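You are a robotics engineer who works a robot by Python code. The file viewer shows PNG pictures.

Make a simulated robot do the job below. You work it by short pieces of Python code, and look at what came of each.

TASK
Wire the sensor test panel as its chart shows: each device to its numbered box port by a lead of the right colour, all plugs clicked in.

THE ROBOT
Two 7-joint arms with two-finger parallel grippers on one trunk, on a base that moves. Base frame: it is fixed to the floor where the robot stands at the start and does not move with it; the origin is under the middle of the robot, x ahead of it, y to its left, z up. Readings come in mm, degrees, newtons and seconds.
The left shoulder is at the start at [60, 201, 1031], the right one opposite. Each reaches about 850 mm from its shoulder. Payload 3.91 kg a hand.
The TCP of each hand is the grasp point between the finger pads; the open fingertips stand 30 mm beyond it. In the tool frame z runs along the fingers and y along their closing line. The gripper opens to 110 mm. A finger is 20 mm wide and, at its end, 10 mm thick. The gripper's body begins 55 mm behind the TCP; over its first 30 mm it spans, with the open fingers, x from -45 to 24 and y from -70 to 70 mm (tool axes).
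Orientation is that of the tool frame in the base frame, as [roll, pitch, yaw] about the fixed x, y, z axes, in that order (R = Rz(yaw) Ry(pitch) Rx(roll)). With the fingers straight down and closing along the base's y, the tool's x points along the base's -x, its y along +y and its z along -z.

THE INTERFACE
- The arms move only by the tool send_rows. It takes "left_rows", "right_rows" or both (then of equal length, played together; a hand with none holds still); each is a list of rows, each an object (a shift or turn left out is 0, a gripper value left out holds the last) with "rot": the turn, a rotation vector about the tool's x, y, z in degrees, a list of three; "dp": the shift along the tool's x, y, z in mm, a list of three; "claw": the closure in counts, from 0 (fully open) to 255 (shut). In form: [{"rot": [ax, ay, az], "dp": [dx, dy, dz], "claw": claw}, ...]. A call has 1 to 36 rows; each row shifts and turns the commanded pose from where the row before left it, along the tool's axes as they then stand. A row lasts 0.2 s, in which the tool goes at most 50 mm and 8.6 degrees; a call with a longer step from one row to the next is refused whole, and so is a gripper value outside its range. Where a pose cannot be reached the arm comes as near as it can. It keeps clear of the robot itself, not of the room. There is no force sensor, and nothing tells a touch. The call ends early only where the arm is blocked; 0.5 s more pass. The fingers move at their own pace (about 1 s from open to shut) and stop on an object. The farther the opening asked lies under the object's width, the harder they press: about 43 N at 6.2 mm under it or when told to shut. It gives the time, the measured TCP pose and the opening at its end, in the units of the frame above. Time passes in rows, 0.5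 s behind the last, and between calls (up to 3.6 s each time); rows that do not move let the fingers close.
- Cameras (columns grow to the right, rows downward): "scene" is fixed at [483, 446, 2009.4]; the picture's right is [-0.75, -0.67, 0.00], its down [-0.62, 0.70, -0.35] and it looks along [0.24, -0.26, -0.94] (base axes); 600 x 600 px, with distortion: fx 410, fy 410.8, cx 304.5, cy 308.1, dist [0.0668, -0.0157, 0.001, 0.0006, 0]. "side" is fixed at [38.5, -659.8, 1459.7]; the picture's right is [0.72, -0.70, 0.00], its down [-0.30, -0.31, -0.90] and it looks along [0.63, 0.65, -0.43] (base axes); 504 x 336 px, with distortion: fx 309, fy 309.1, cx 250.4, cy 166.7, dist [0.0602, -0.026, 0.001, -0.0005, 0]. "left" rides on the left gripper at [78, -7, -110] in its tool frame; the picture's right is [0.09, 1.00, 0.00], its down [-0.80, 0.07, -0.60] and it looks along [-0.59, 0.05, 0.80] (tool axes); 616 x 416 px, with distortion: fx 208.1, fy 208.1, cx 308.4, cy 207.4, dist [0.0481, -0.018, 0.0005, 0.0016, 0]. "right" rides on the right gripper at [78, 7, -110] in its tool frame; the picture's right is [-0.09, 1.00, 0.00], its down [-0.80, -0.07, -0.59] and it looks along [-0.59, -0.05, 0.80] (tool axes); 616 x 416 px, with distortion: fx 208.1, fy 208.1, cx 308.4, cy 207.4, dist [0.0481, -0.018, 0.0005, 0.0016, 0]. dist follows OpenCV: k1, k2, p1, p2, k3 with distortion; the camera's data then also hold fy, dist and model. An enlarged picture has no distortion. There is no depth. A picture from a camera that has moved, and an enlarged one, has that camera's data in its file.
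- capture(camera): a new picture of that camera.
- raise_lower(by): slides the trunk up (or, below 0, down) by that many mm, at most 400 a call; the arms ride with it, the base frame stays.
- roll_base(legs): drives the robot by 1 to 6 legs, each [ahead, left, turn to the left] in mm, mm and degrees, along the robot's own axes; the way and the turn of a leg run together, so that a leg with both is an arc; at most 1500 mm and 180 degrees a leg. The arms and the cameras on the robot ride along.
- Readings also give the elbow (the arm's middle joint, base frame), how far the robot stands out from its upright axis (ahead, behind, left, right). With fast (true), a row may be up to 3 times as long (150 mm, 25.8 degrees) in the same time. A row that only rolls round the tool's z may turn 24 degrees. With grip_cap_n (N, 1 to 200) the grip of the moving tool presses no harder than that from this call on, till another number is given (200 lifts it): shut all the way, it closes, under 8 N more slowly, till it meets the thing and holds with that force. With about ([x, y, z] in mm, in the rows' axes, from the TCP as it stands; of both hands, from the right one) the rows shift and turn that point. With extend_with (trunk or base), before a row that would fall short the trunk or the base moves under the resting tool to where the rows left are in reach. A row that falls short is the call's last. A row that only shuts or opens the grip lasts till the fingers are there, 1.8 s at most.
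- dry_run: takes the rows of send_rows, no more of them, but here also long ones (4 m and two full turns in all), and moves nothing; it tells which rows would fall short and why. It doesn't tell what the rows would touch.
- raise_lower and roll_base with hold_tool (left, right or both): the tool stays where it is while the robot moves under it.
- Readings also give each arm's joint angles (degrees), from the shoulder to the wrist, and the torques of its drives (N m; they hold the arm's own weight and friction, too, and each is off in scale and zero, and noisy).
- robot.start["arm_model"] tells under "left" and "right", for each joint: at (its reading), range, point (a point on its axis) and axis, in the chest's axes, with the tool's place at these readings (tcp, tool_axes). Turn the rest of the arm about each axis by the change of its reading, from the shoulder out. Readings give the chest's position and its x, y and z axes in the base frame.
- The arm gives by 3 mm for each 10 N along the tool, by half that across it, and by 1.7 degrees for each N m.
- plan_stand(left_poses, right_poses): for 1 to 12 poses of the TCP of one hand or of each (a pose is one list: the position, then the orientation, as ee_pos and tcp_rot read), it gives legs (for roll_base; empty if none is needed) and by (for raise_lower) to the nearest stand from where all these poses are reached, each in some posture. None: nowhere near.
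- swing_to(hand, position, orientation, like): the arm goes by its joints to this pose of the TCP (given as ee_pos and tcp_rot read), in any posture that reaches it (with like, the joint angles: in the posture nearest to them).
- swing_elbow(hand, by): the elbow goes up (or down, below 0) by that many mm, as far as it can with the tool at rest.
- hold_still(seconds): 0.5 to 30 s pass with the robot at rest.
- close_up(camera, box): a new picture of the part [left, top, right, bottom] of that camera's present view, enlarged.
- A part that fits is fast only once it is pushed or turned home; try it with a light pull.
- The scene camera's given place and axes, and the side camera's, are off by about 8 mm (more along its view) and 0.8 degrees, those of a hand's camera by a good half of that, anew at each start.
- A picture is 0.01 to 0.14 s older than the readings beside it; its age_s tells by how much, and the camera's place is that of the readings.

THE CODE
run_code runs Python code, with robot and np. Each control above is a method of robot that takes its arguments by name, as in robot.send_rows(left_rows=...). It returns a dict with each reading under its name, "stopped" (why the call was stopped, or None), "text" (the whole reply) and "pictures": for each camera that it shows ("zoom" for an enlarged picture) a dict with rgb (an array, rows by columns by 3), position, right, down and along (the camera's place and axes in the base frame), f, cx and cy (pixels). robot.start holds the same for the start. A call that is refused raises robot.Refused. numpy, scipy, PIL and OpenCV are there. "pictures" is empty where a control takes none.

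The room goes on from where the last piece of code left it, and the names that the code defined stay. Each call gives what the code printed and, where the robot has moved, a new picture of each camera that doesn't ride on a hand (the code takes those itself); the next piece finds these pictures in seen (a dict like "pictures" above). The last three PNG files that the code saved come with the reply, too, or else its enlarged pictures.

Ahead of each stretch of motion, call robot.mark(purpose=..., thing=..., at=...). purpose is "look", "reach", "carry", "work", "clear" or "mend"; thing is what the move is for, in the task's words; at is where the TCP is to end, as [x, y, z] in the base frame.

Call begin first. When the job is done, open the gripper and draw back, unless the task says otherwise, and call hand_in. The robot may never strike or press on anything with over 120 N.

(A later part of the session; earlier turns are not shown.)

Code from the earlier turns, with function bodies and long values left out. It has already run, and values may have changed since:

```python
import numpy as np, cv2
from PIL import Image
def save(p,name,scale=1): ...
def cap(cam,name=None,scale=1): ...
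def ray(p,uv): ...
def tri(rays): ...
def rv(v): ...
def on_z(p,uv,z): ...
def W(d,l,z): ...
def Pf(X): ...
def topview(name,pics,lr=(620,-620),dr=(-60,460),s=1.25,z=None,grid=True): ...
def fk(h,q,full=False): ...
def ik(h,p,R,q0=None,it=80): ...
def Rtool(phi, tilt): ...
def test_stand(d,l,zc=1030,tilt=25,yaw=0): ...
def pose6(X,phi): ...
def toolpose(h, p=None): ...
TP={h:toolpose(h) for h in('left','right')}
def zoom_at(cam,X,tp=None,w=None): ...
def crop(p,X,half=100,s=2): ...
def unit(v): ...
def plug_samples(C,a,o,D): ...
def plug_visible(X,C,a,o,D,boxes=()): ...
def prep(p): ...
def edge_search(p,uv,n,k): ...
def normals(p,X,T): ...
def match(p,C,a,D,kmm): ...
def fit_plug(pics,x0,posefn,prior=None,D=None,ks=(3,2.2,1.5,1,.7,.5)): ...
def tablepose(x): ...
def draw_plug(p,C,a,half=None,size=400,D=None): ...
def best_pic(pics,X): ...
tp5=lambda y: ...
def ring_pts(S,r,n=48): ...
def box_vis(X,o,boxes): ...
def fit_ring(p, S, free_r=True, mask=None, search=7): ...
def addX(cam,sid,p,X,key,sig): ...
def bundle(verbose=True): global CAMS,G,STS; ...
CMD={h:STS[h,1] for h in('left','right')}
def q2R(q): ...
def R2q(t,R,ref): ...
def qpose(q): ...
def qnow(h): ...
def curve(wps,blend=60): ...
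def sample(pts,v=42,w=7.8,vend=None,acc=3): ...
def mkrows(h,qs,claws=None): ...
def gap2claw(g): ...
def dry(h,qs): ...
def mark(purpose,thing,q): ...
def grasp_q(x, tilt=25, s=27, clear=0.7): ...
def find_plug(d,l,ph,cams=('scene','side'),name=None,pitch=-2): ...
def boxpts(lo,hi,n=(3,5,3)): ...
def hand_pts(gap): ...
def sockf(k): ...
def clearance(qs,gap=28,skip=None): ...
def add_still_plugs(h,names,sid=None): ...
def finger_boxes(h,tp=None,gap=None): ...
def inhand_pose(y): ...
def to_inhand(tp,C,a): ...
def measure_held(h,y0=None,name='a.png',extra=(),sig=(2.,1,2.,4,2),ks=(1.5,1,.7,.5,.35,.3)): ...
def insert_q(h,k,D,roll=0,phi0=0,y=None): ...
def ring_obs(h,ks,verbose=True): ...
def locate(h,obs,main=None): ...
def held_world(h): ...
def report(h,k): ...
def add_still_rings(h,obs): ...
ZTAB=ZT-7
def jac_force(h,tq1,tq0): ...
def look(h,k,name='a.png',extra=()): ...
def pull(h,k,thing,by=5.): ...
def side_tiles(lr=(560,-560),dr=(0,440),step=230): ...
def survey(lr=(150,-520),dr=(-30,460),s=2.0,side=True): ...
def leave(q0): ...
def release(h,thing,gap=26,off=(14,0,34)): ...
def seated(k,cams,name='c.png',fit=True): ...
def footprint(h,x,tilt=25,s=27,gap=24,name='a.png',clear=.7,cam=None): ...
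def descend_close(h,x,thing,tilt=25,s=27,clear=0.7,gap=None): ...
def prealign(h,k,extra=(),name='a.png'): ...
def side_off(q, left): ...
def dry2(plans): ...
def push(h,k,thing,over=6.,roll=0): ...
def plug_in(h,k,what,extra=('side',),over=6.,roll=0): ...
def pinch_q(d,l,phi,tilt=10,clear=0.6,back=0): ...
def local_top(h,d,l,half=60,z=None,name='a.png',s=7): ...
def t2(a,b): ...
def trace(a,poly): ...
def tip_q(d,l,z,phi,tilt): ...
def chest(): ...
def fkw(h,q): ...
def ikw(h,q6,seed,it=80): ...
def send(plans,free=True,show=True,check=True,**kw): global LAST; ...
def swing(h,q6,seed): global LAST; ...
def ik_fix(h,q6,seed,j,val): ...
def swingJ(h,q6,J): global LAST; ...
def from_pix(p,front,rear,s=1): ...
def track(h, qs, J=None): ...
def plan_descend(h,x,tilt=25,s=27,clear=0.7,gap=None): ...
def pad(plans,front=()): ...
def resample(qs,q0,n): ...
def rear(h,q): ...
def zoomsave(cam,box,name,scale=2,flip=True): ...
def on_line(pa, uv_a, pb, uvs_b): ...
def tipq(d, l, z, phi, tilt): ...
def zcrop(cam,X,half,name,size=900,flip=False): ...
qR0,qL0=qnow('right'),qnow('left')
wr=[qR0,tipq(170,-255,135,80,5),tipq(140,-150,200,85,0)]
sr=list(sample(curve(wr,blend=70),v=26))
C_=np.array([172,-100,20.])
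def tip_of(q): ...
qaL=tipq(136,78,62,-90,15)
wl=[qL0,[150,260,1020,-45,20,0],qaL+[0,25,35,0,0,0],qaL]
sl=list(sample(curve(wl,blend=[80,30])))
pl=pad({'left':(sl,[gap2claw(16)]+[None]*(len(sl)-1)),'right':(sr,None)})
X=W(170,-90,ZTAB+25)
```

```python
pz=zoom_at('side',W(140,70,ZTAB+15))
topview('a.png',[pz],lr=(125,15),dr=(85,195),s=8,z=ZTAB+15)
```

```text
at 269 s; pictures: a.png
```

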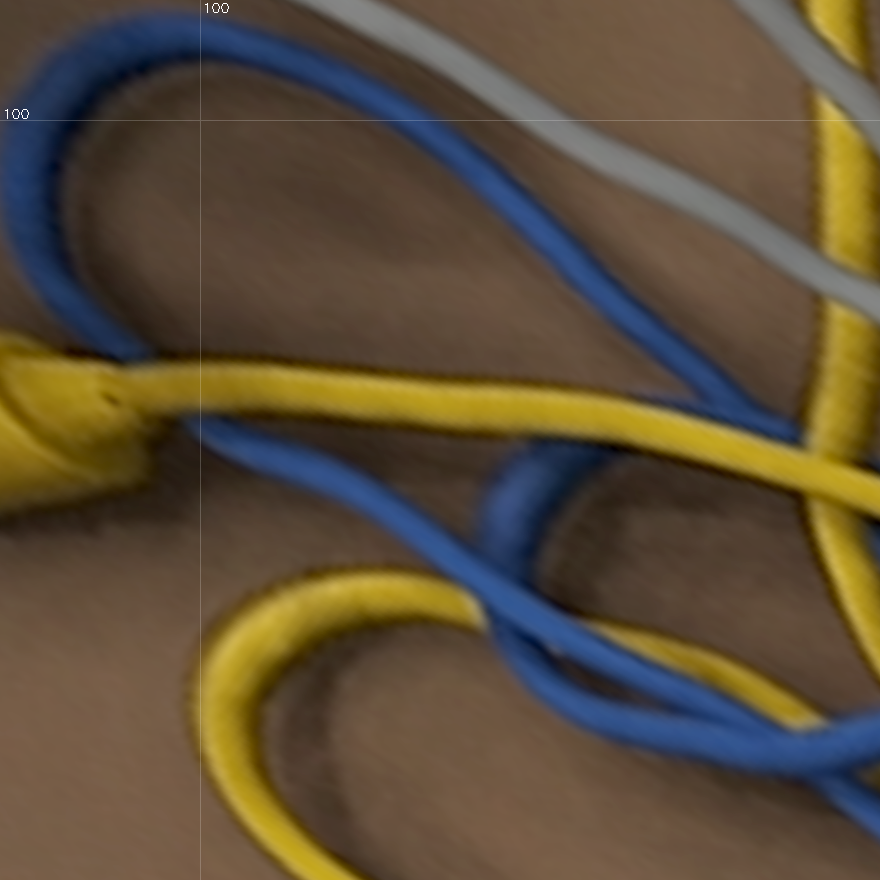

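```python
h='left';CMD[h]=TP[h];q0=qnow(h)
qp=tipq(137.8,55,11.6,-96,3)
qs=list(sample(curve([q0,qp+[0,0,22,0,0,0],qp],blend=10),v=24,acc=2,vend=3))
mark('mend','yellow lead, its cord beside the knot',qp)
ok=send({h:(qs+[qp],[None]*len(qs)+[255])},free=False,grip_cap_n=22)
zcrop('left',W(137.8,55,ZTAB+15),35,'a.png',size=700);zcrop('side',W(137.8,55,ZTAB+15),40,'b.png',size=700)
```

```text
left t 271.4 rows 6 q [137.6  56.5 840.6 -96.    3.    0. ] err [ 0.3 -0.8  0.5  0.   0.  -0.2] gap 3.5 J [ -3  59  23  78 -43  59 -53]
at 273 s; pictures: scene, side, a.png, b.png
```

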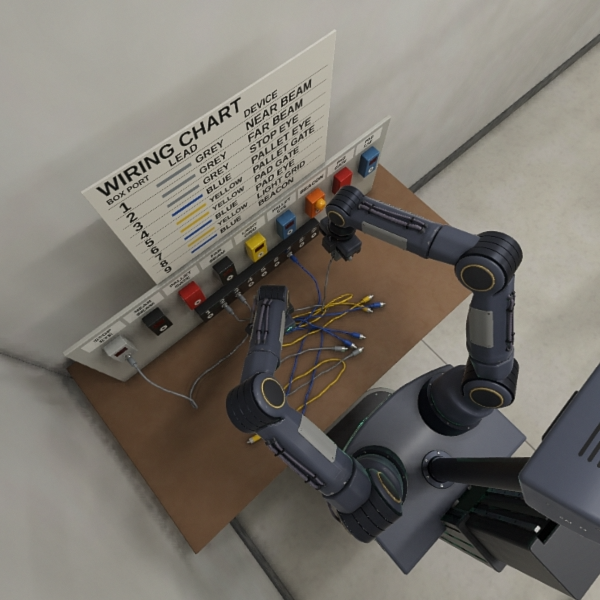

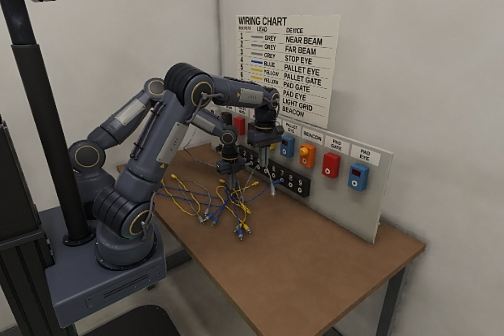

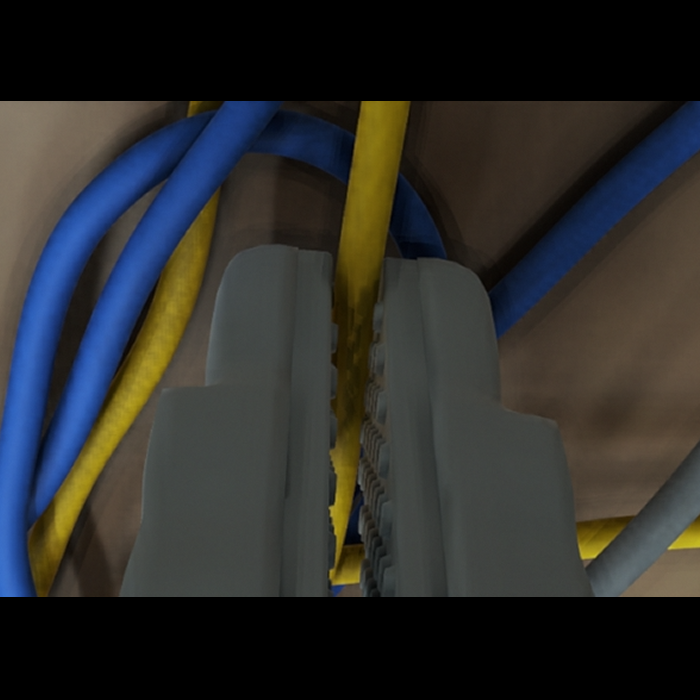

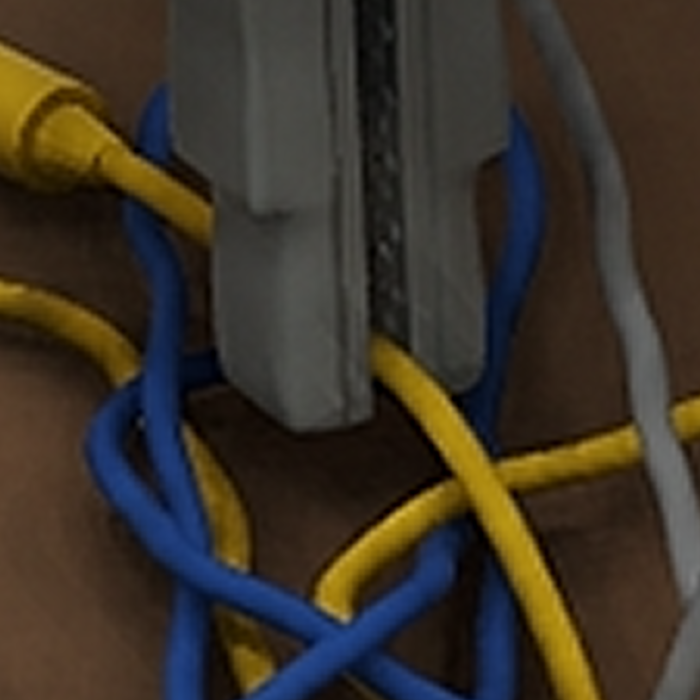

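```python
CMD[h]=TP[h];q0=qnow(h)
qs=list(sample(curve([q0,tipq(141,80,38,-94,3),tipq(152,165,48,-88,5)],blend=20),v=22,acc=2,vend=2))
mark('mend','yellow lead, bight out of the grey hook',qs[-1])
ok=send({h:(qs,[None]*len(qs))},free=True)
X=W(170,-40,ZTAB+20)
zcrop('scene',X,110,'a.png');zcrop('side',X,100,'b.png')
```

```text
left t 275.5 rows 7 q [152.1 167.6 877.3 -88.    5.    0. ] err [-0.6  0.7 -1.2  0.1 -0.3 -0.2] gap 3.5 J [ 11  46  25  87 -40  58 -57]
at 278 s; pictures: scene, side, a.png, b.png
```

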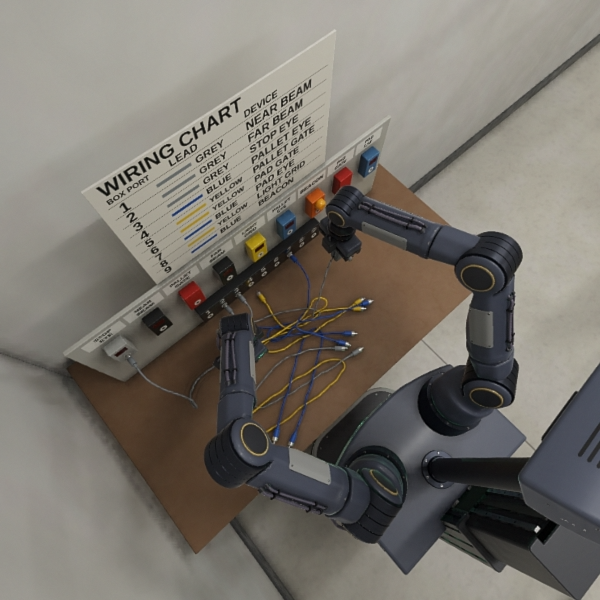

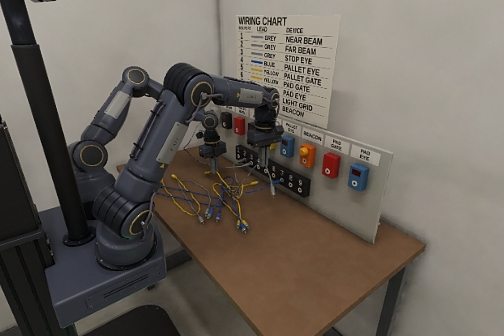

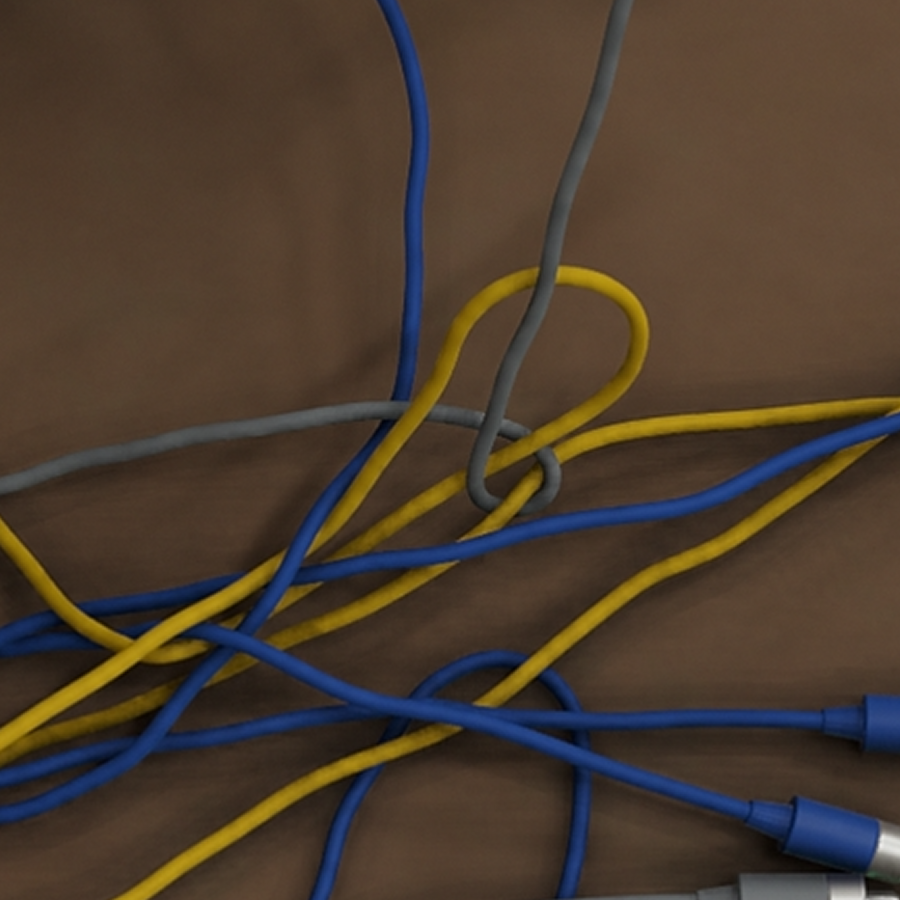

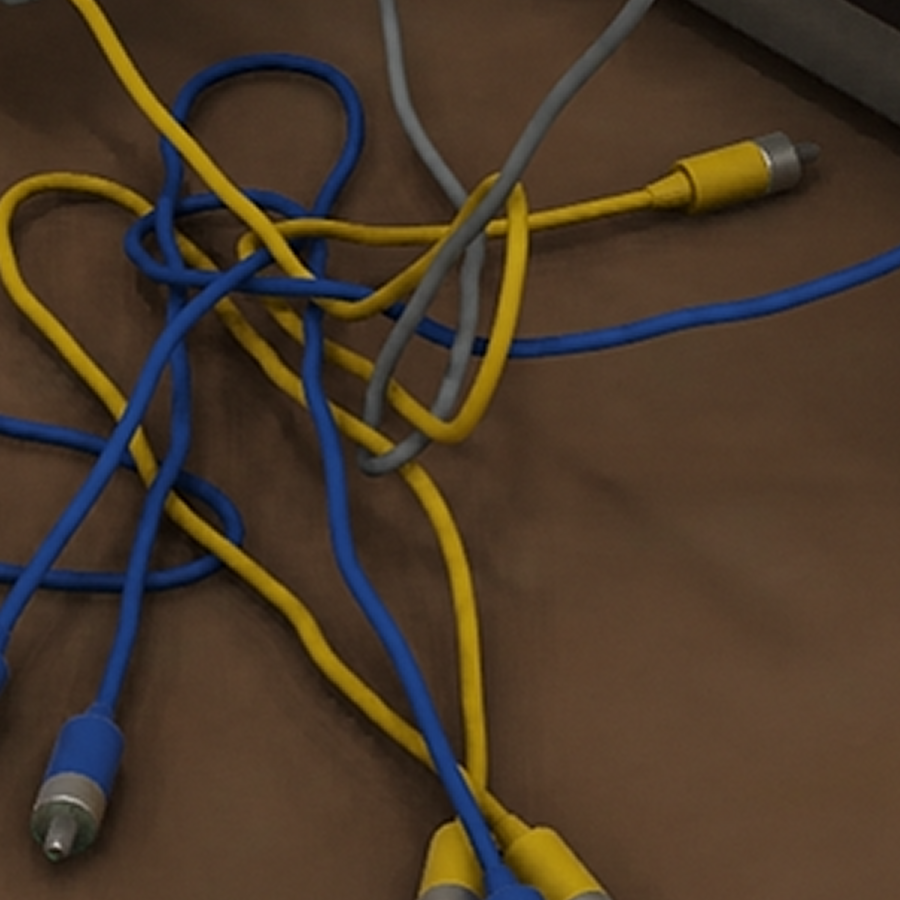

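```python
CMD[h]=TP[h];q0=qnow(h)
qs=list(sample(curve([q0,tipq(166,250,45,-85,5)]),v=22,acc=2,vend=2))
mark('mend','yellow lead, bight out of the grey hook',qs[-1])
ok=send({h:(qs,[None]*len(qs))},free=True)
X=W(170,-20,ZTAB+20)
zcrop('scene',X,115,'a.png');zcrop('side',X,100,'b.png')
```

```text
left t 279.8 rows 5 q [166.2 252.6 874.3 -85.    5.    0. ] err [-0.   0.1  0.3 -0.4  0.1  0.2] gap 3.5 J [ 21  41  24  90 -38  56 -65]
at 280 s; pictures: scene, side, a.png, b.png
```

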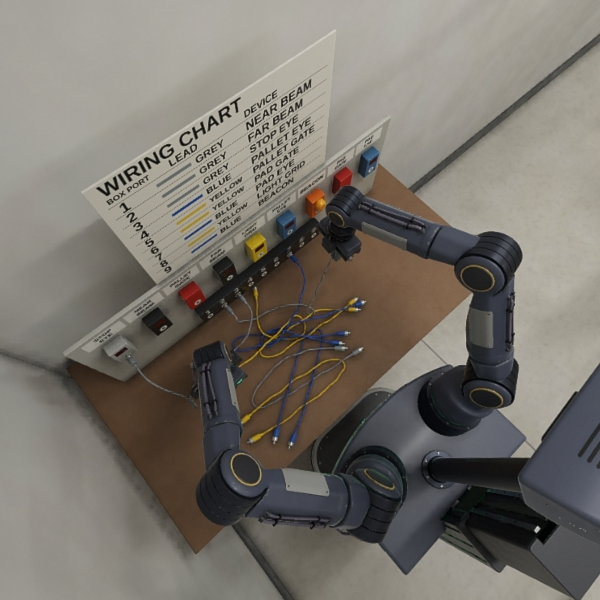

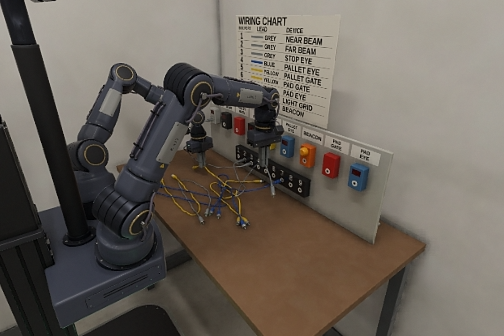

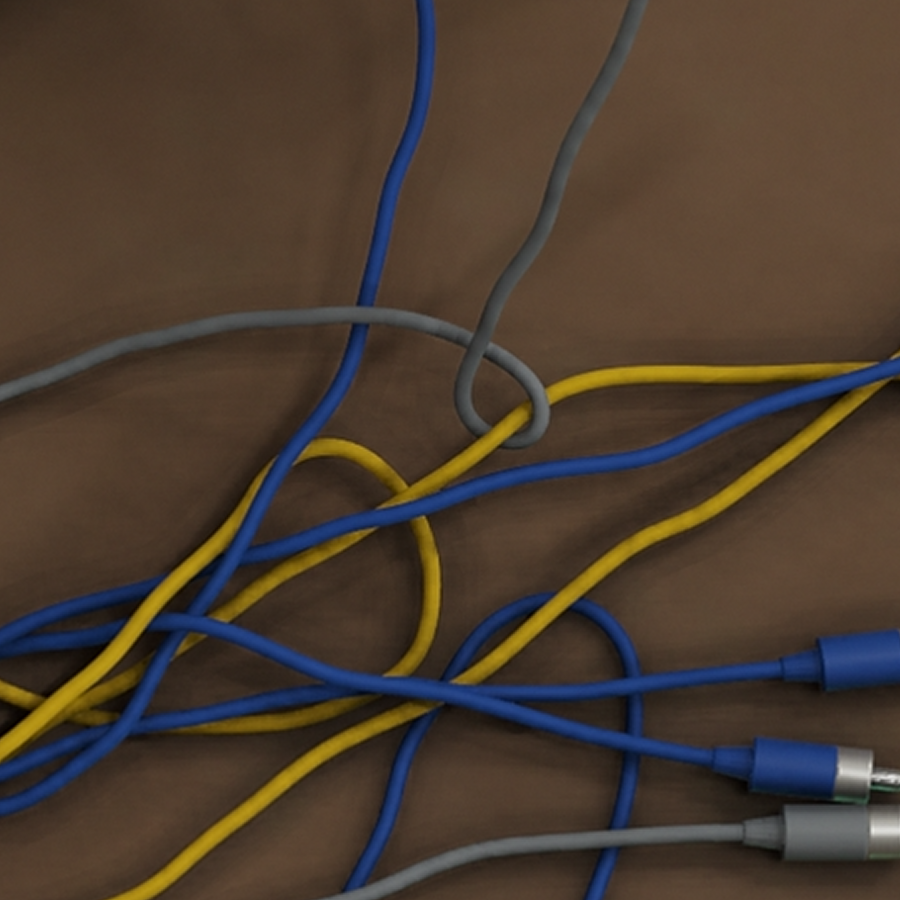

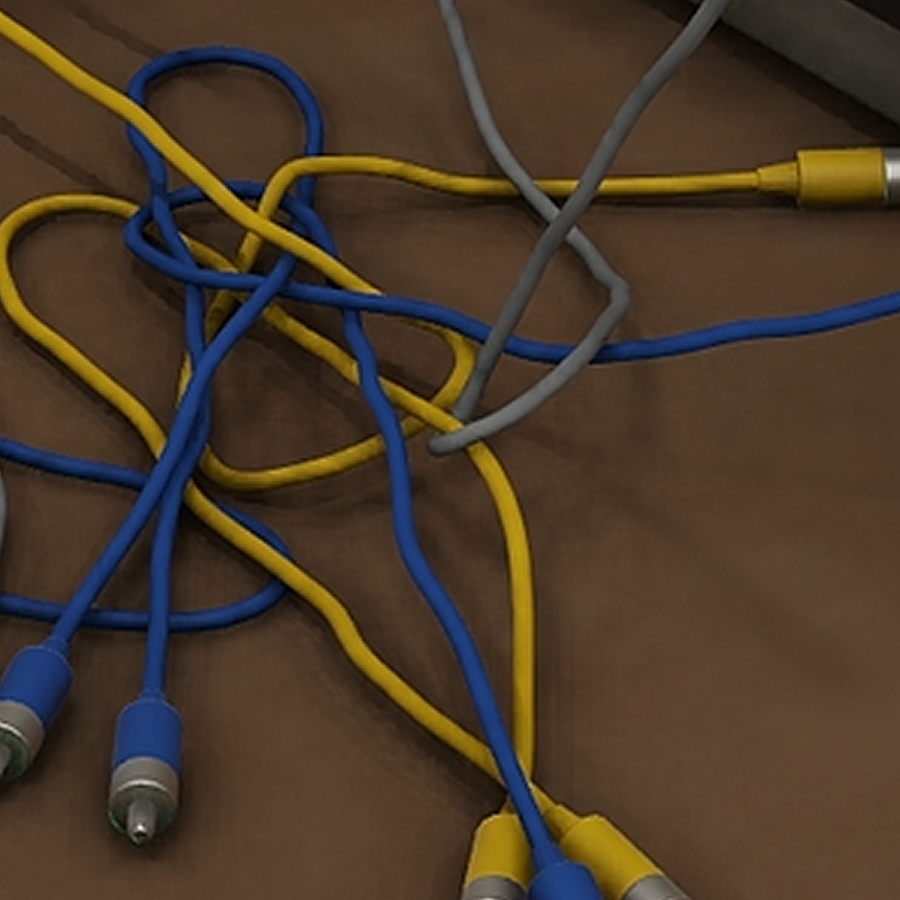

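```python
survey((220,-240),(-20,380),3)
```

```text
at 280 s; pictures: a.png, b.png
```

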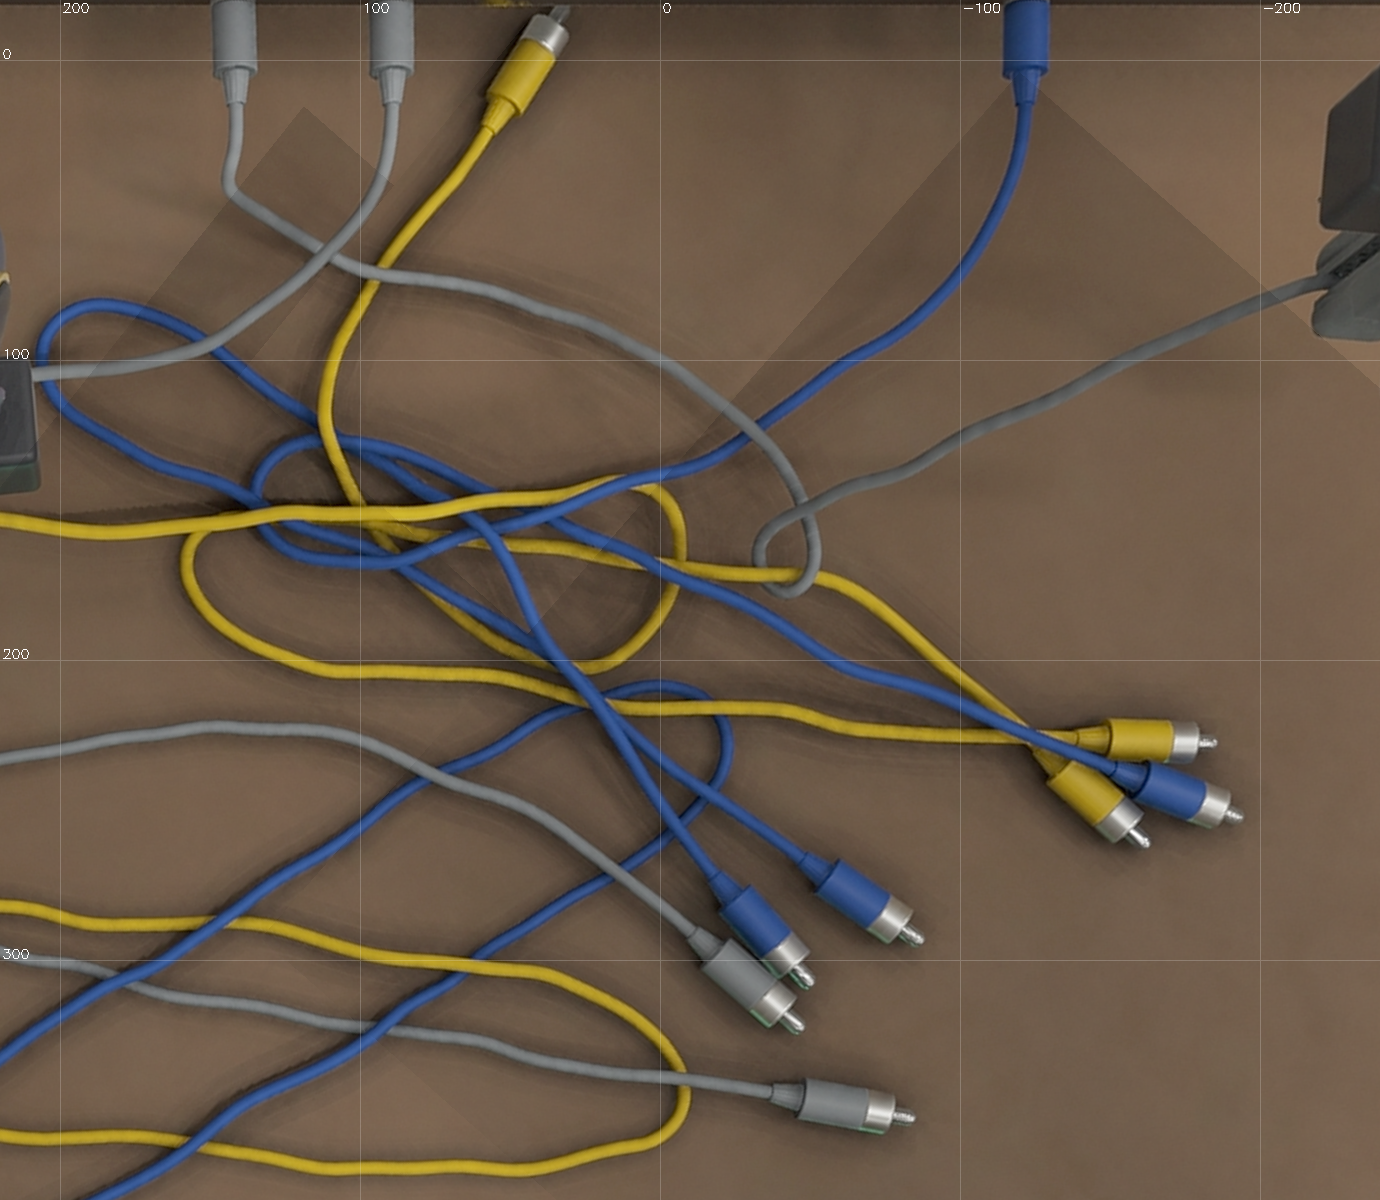

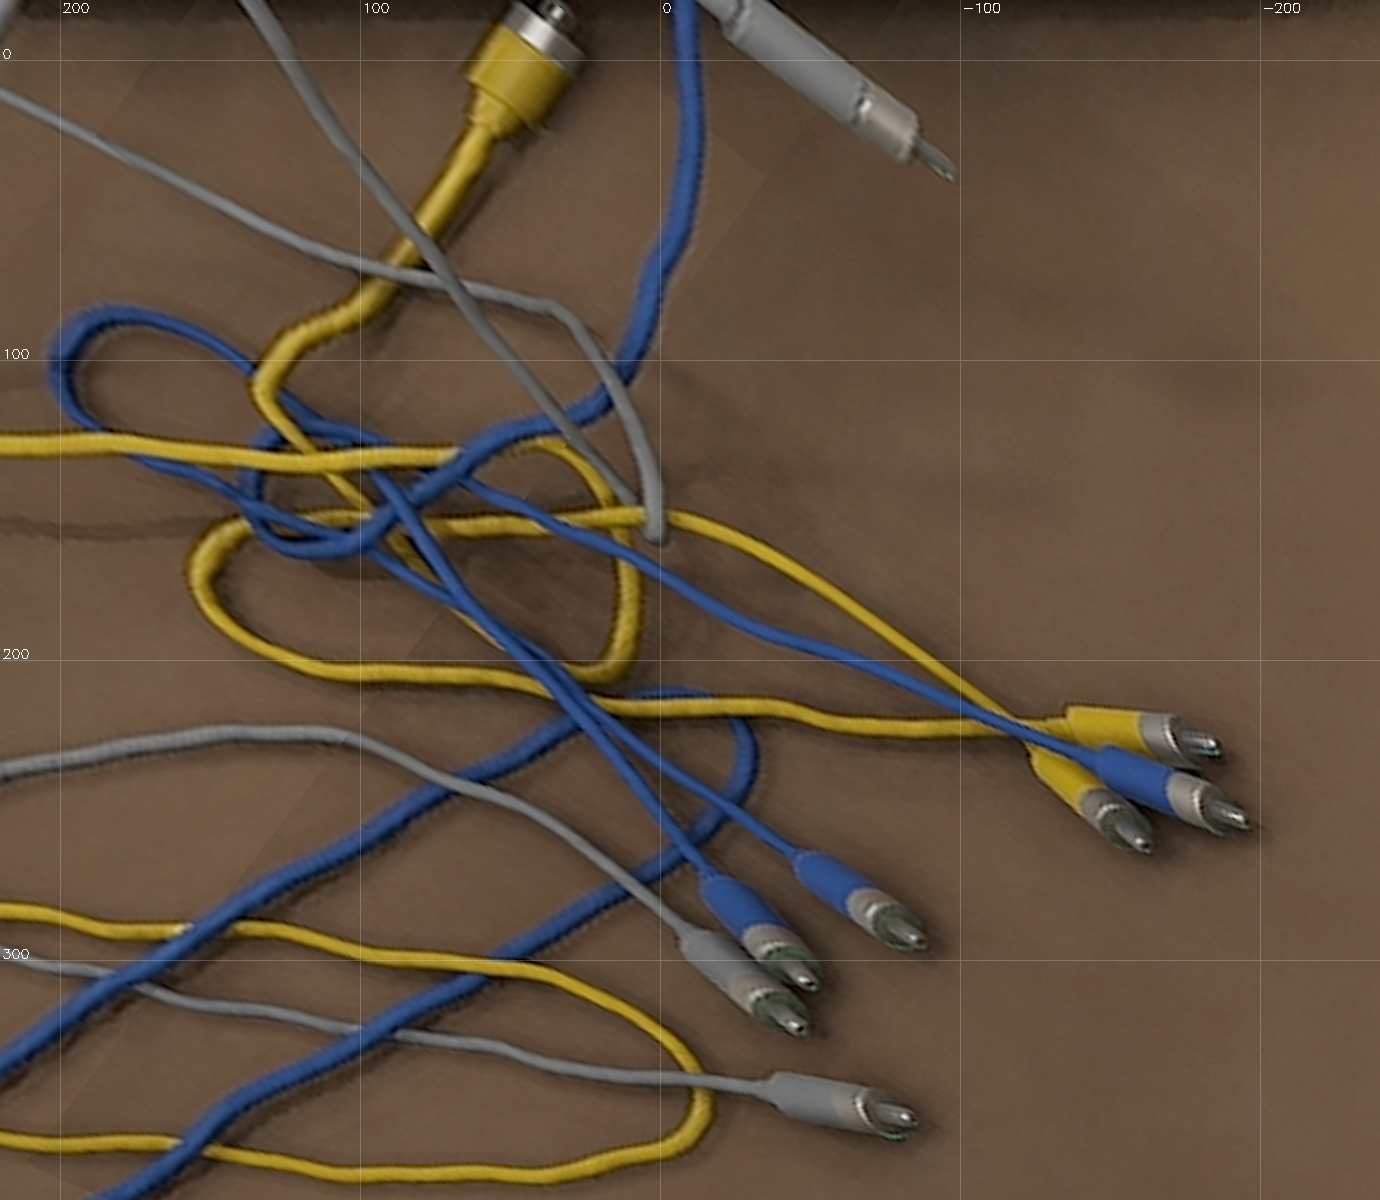

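```python
def two(X,half,name,cams=('scene','side'),size=700):
    ims=[]
    for c in cams:
        zcrop(c,X,half,'t.png',size=size,flip=False);ims.append(np.array(Image.open('t.png')))
    import os;os.remove('t.png')
    Image.fromarray(np.hstack(ims)).save(name)
two(W(170,0,ZTAB+12),35,'a.png');two(W(160,95,ZTAB+12),40,'b.png',cams=('scene','side'))
p=cap('left','c.png',2)
```

```text
at 280 s; pictures: a.png, b.png, c.png
```

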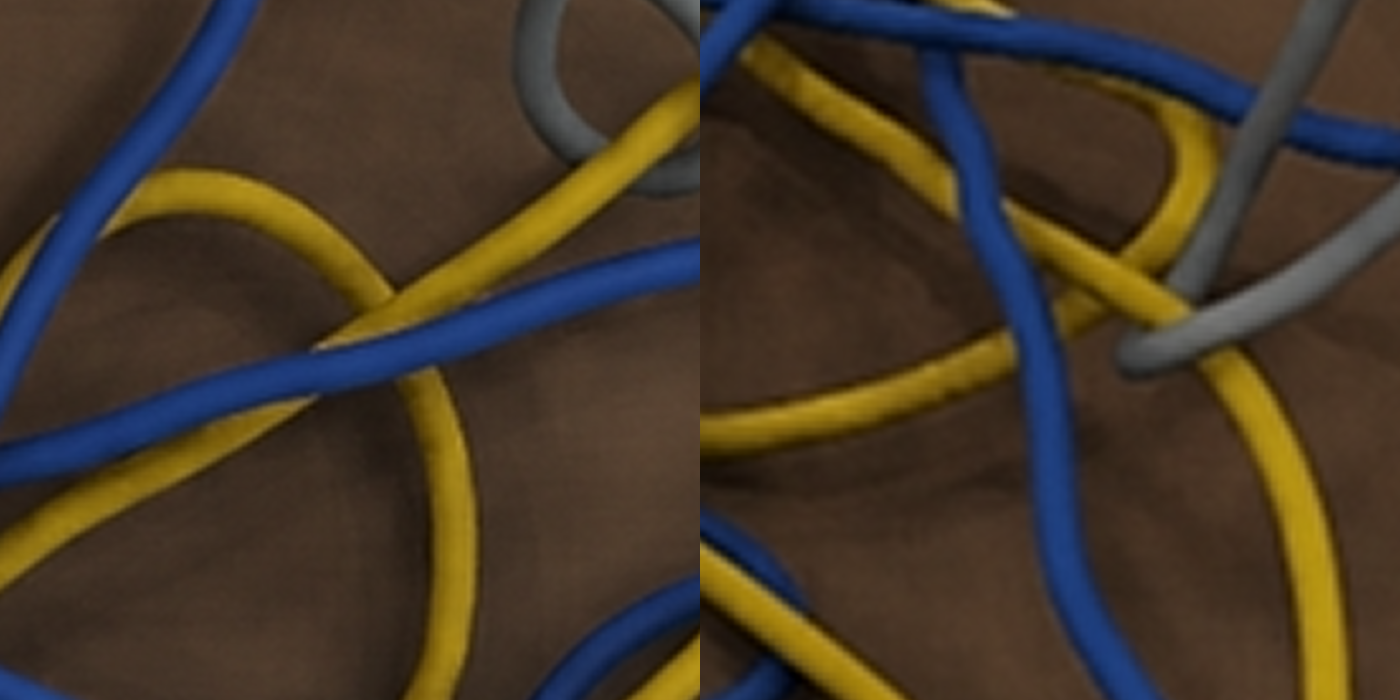

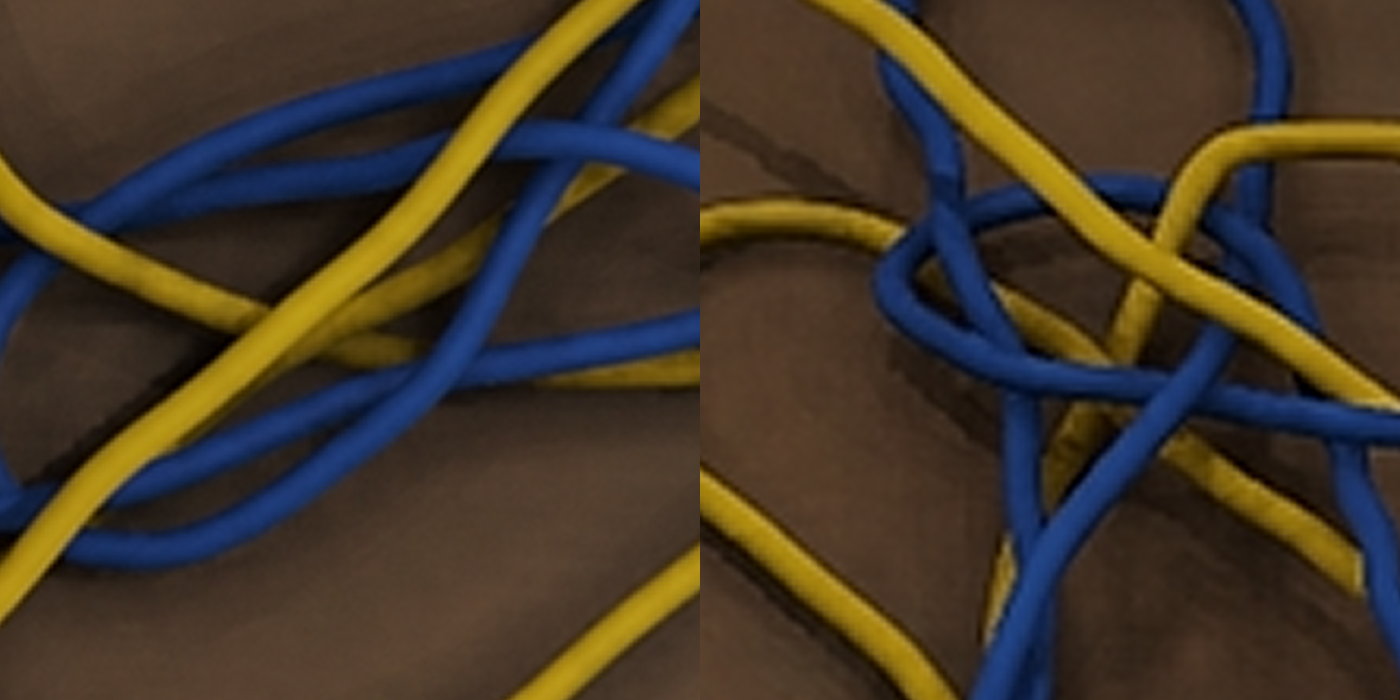

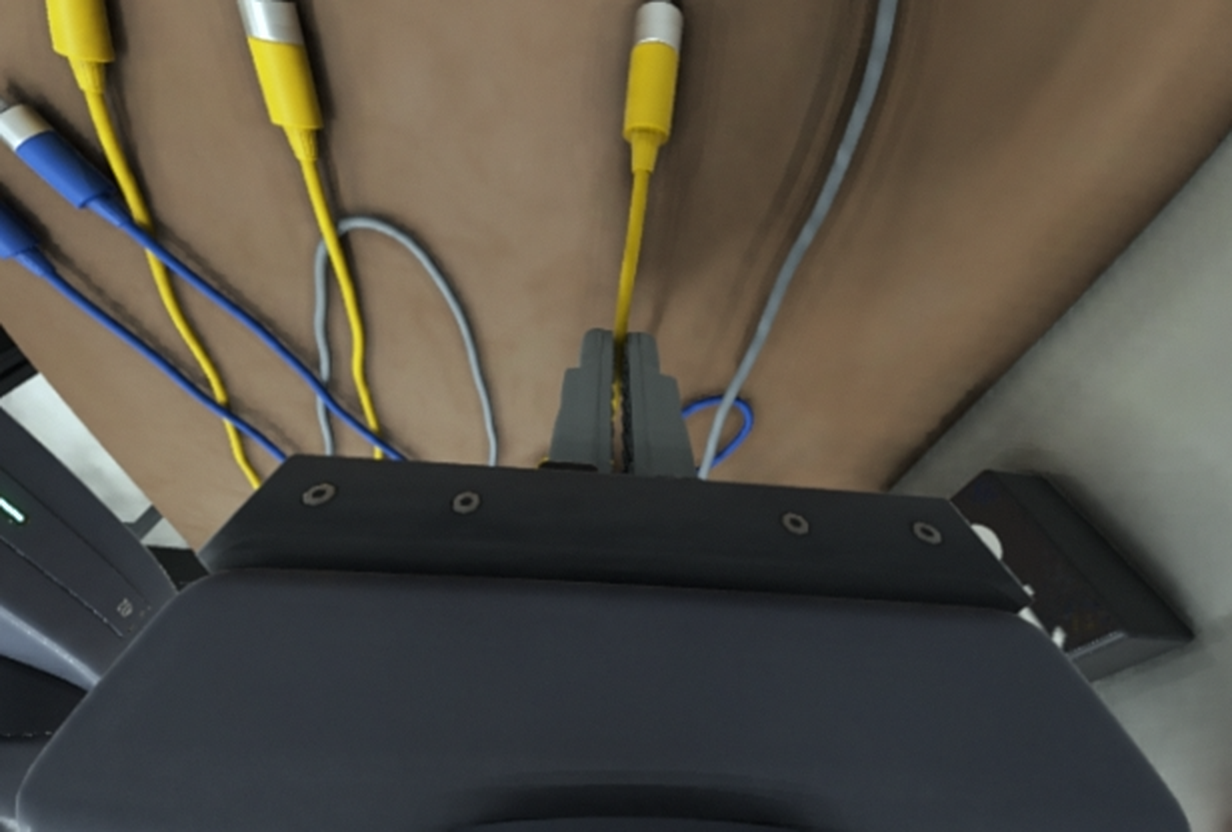

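```python
for h_ in ('left','right'): CMD[h_]=TP[h_]
qR0,qL0=qnow('right'),qnow('left')
sr=list(sample(curve([qR0,tipq(150,-170,285,85,0)]),v=16,acc=2,vend=2))
qd=tipq(176,212,2.5,-85,4)
sl=list(sample(curve([qL0,qd+[0,4,14,0,0,0],qd],blend=10),v=20,acc=2,vend=2))
cl=[None]*len(sl)+[gap2claw(18)];sl=sl+[qd]
up=list(sample(curve([qd,qd+[0,0,30,0,0,0],tipq(178,185,75,-88,10)],blend=15),v=28,acc=2,vend=2));sl+=up;cl+=[None]*len(up)
pl=pad({'left':(sl,cl),'right':(sr,None)})
mark('mend','yellow lead laid down; grey lead lifted off the other yellow one',sl[-1])
ok=send(pl,free=True)
X=W(170,-70,ZTAB+60)
zcrop('scene',X,130,'a.png');zcrop('side',X,130,'b.png')
```

```text
left t 282.3 rows 10 q [178.2 190.2 904.8 -88.   10.    0. ] err [ 1.2 -0.3  1.8  0.1 -0.   0.2] gap 18.8 J [ 17  39  28  93 -33  56 -63]
right t 282.3 rows 10 q [ 150.  -170.  1113.6   85.    -0.     0. ] err [-0.8  0.7 -1.4 -0.1 -0.2  0.3] gap 3.4 J [-21  31 -13  64 -13  89 -74]
at 282 s; pictures: scene, side, a.png, b.png
```

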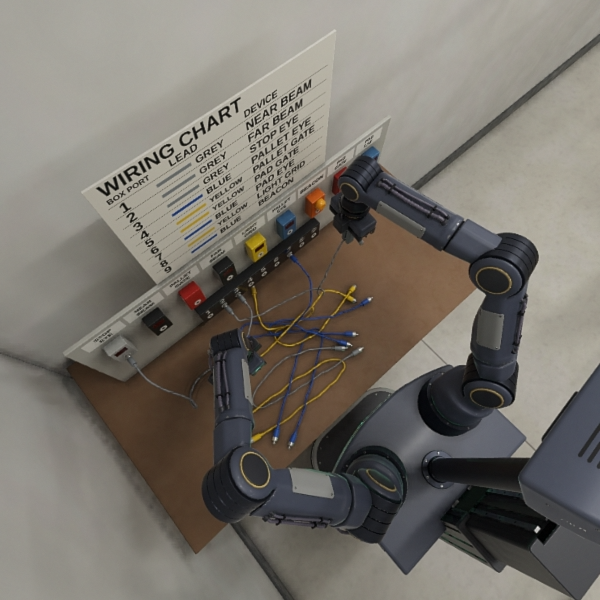

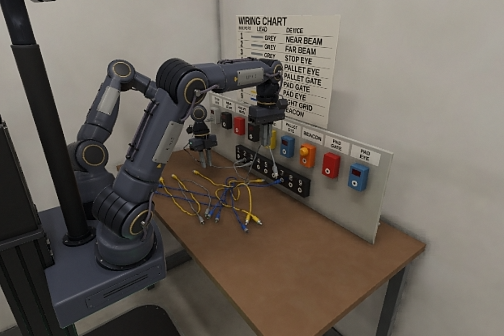

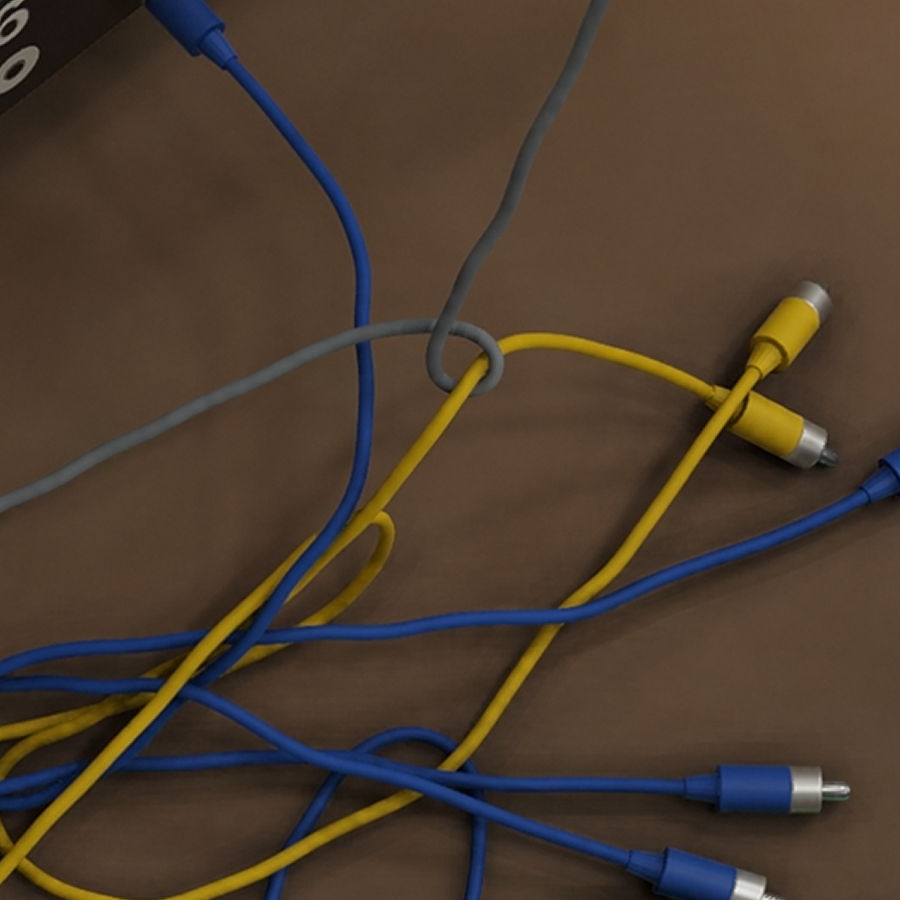

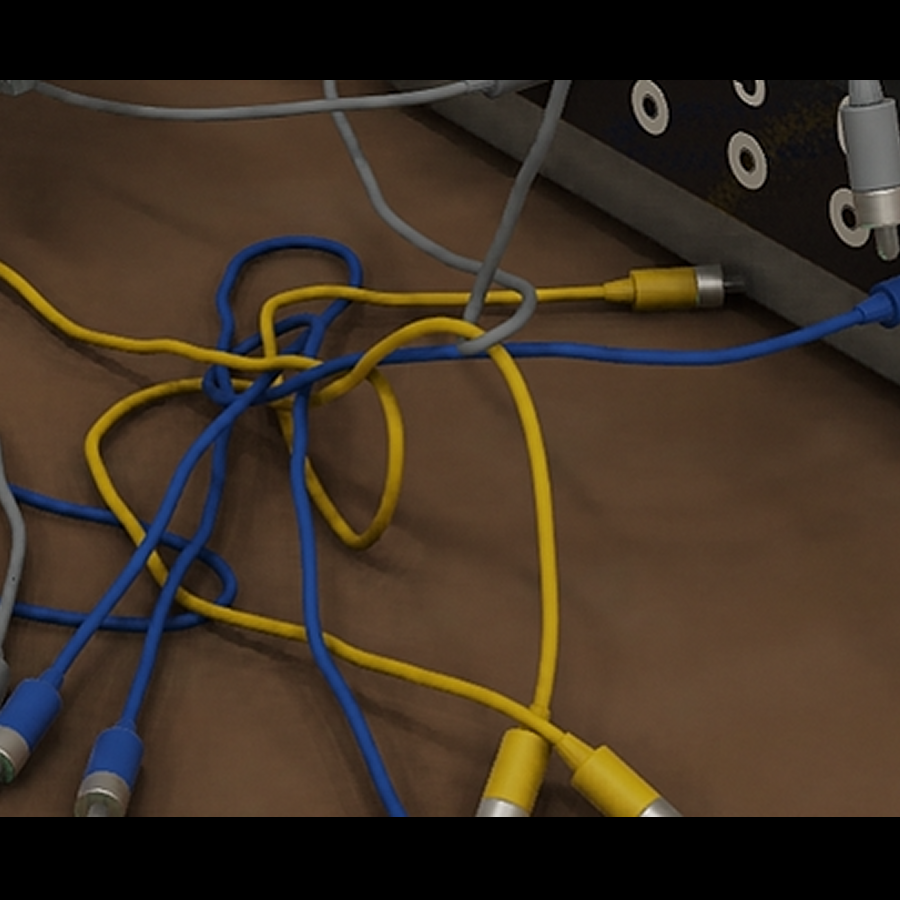

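```python
pa=zoom_at('scene',X);pb=zoom_at('side',X)
def crop_ray(p,X,half,size,uv):
    v=X-p['position'];z=v@p['along'];u0=p['cx']+p['f']*(v@p['right'])/z;v0=p['cy']+p['f']*(v@p['down'])/z;r=half*p['f']/z
    return np.array([u0-r+2*r*uv[0]/size,v0-r+2*r*uv[1]/size])
def tri2(pa,ua,pb,ub):
    Y=tri([ray(pa,ua),ray(pb,ub)]);Y=Y[0] if isinstance(Y,tuple) else Y;return Y
Cw=tri2(pa,crop_ray(pa,X,130,900,(480,368)),pb,crop_ray(pb,X,130,900,(480,335)));print(Pf(Cw)-[0,0,ZTAB])
two(Cw,45,'a.png');zcrop('left',Cw,60,'b.png',flip=True,size=700)
```

```text
[167.55 -80.77 101.67]
at 282 s; pictures: a.png, b.png
```

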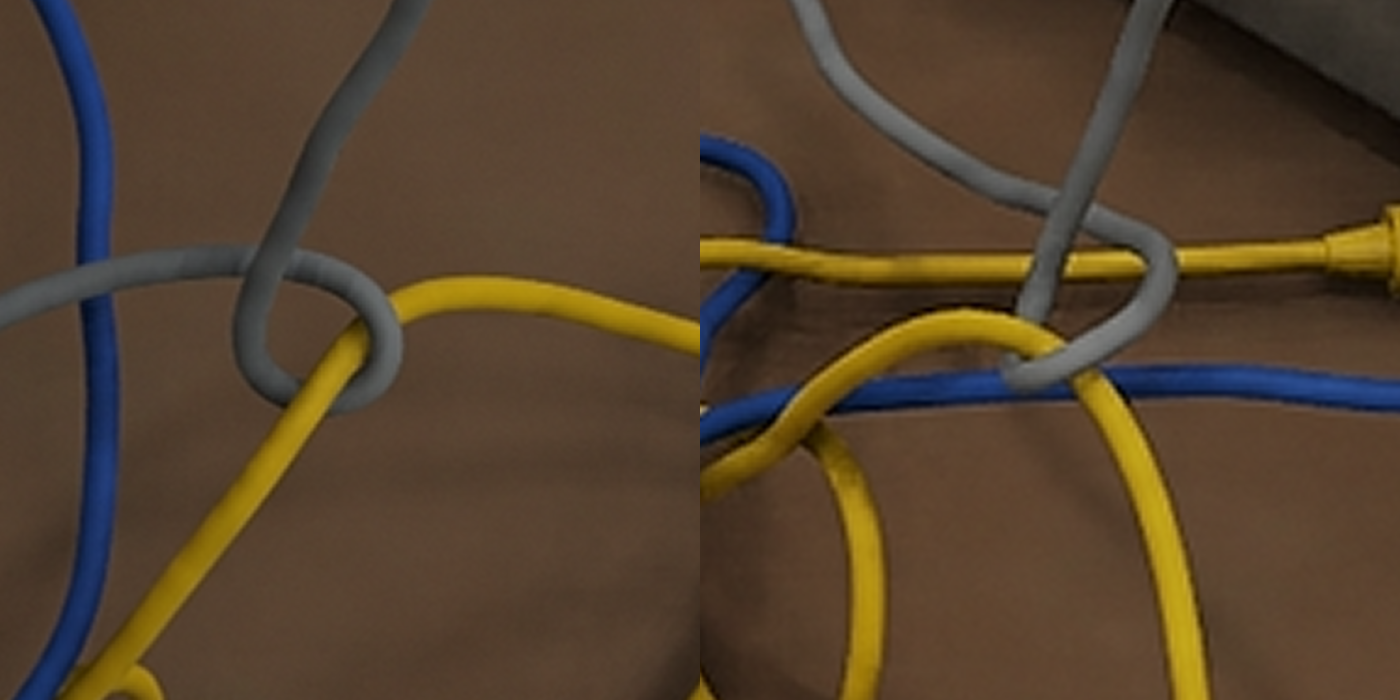

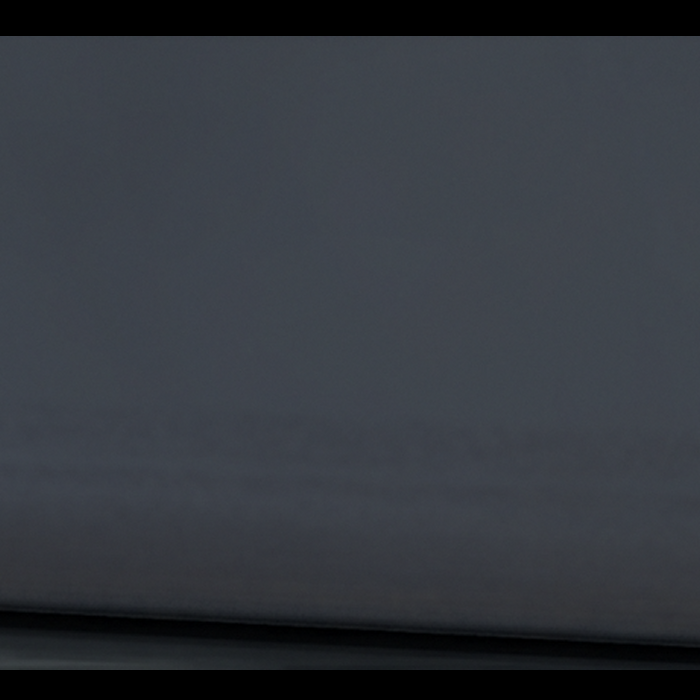

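```python
h='right';CMD[h]=TP[h];q0=qnow(h)
sr=list(sample(curve([q0,tipq(190,-300,245,78,0)]),v=18,acc=2,vend=3))
print([round(np.linalg.norm(tip_of(q)-[40,150,75])) for q in sr])
mark('mend','grey lead of port 2, corkscrew stretched',sr[-1])
ok=send({h:(sr,[None]*len(sr))},free=True)
X=W(150,-90,ZTAB+80)
zcrop('scene',X,150,'a.png');p=zoom_at('side',X,w=100);save(p,'b.png',2.2)
```

```text
[407, 418, 430, 442, 455, 467, 480, 493, 502, 507]
right t 284.9 rows 10 q [ 190.  -300.  1073.6   78.    -0.     0. ] err [-0.8 -0.8  0.4 -0.   0.3 -0. ] gap 3.4 J [-10  22 -19  77 -13  80 -83]
at 287 s; pictures: scene, side, a.png, b.png
```

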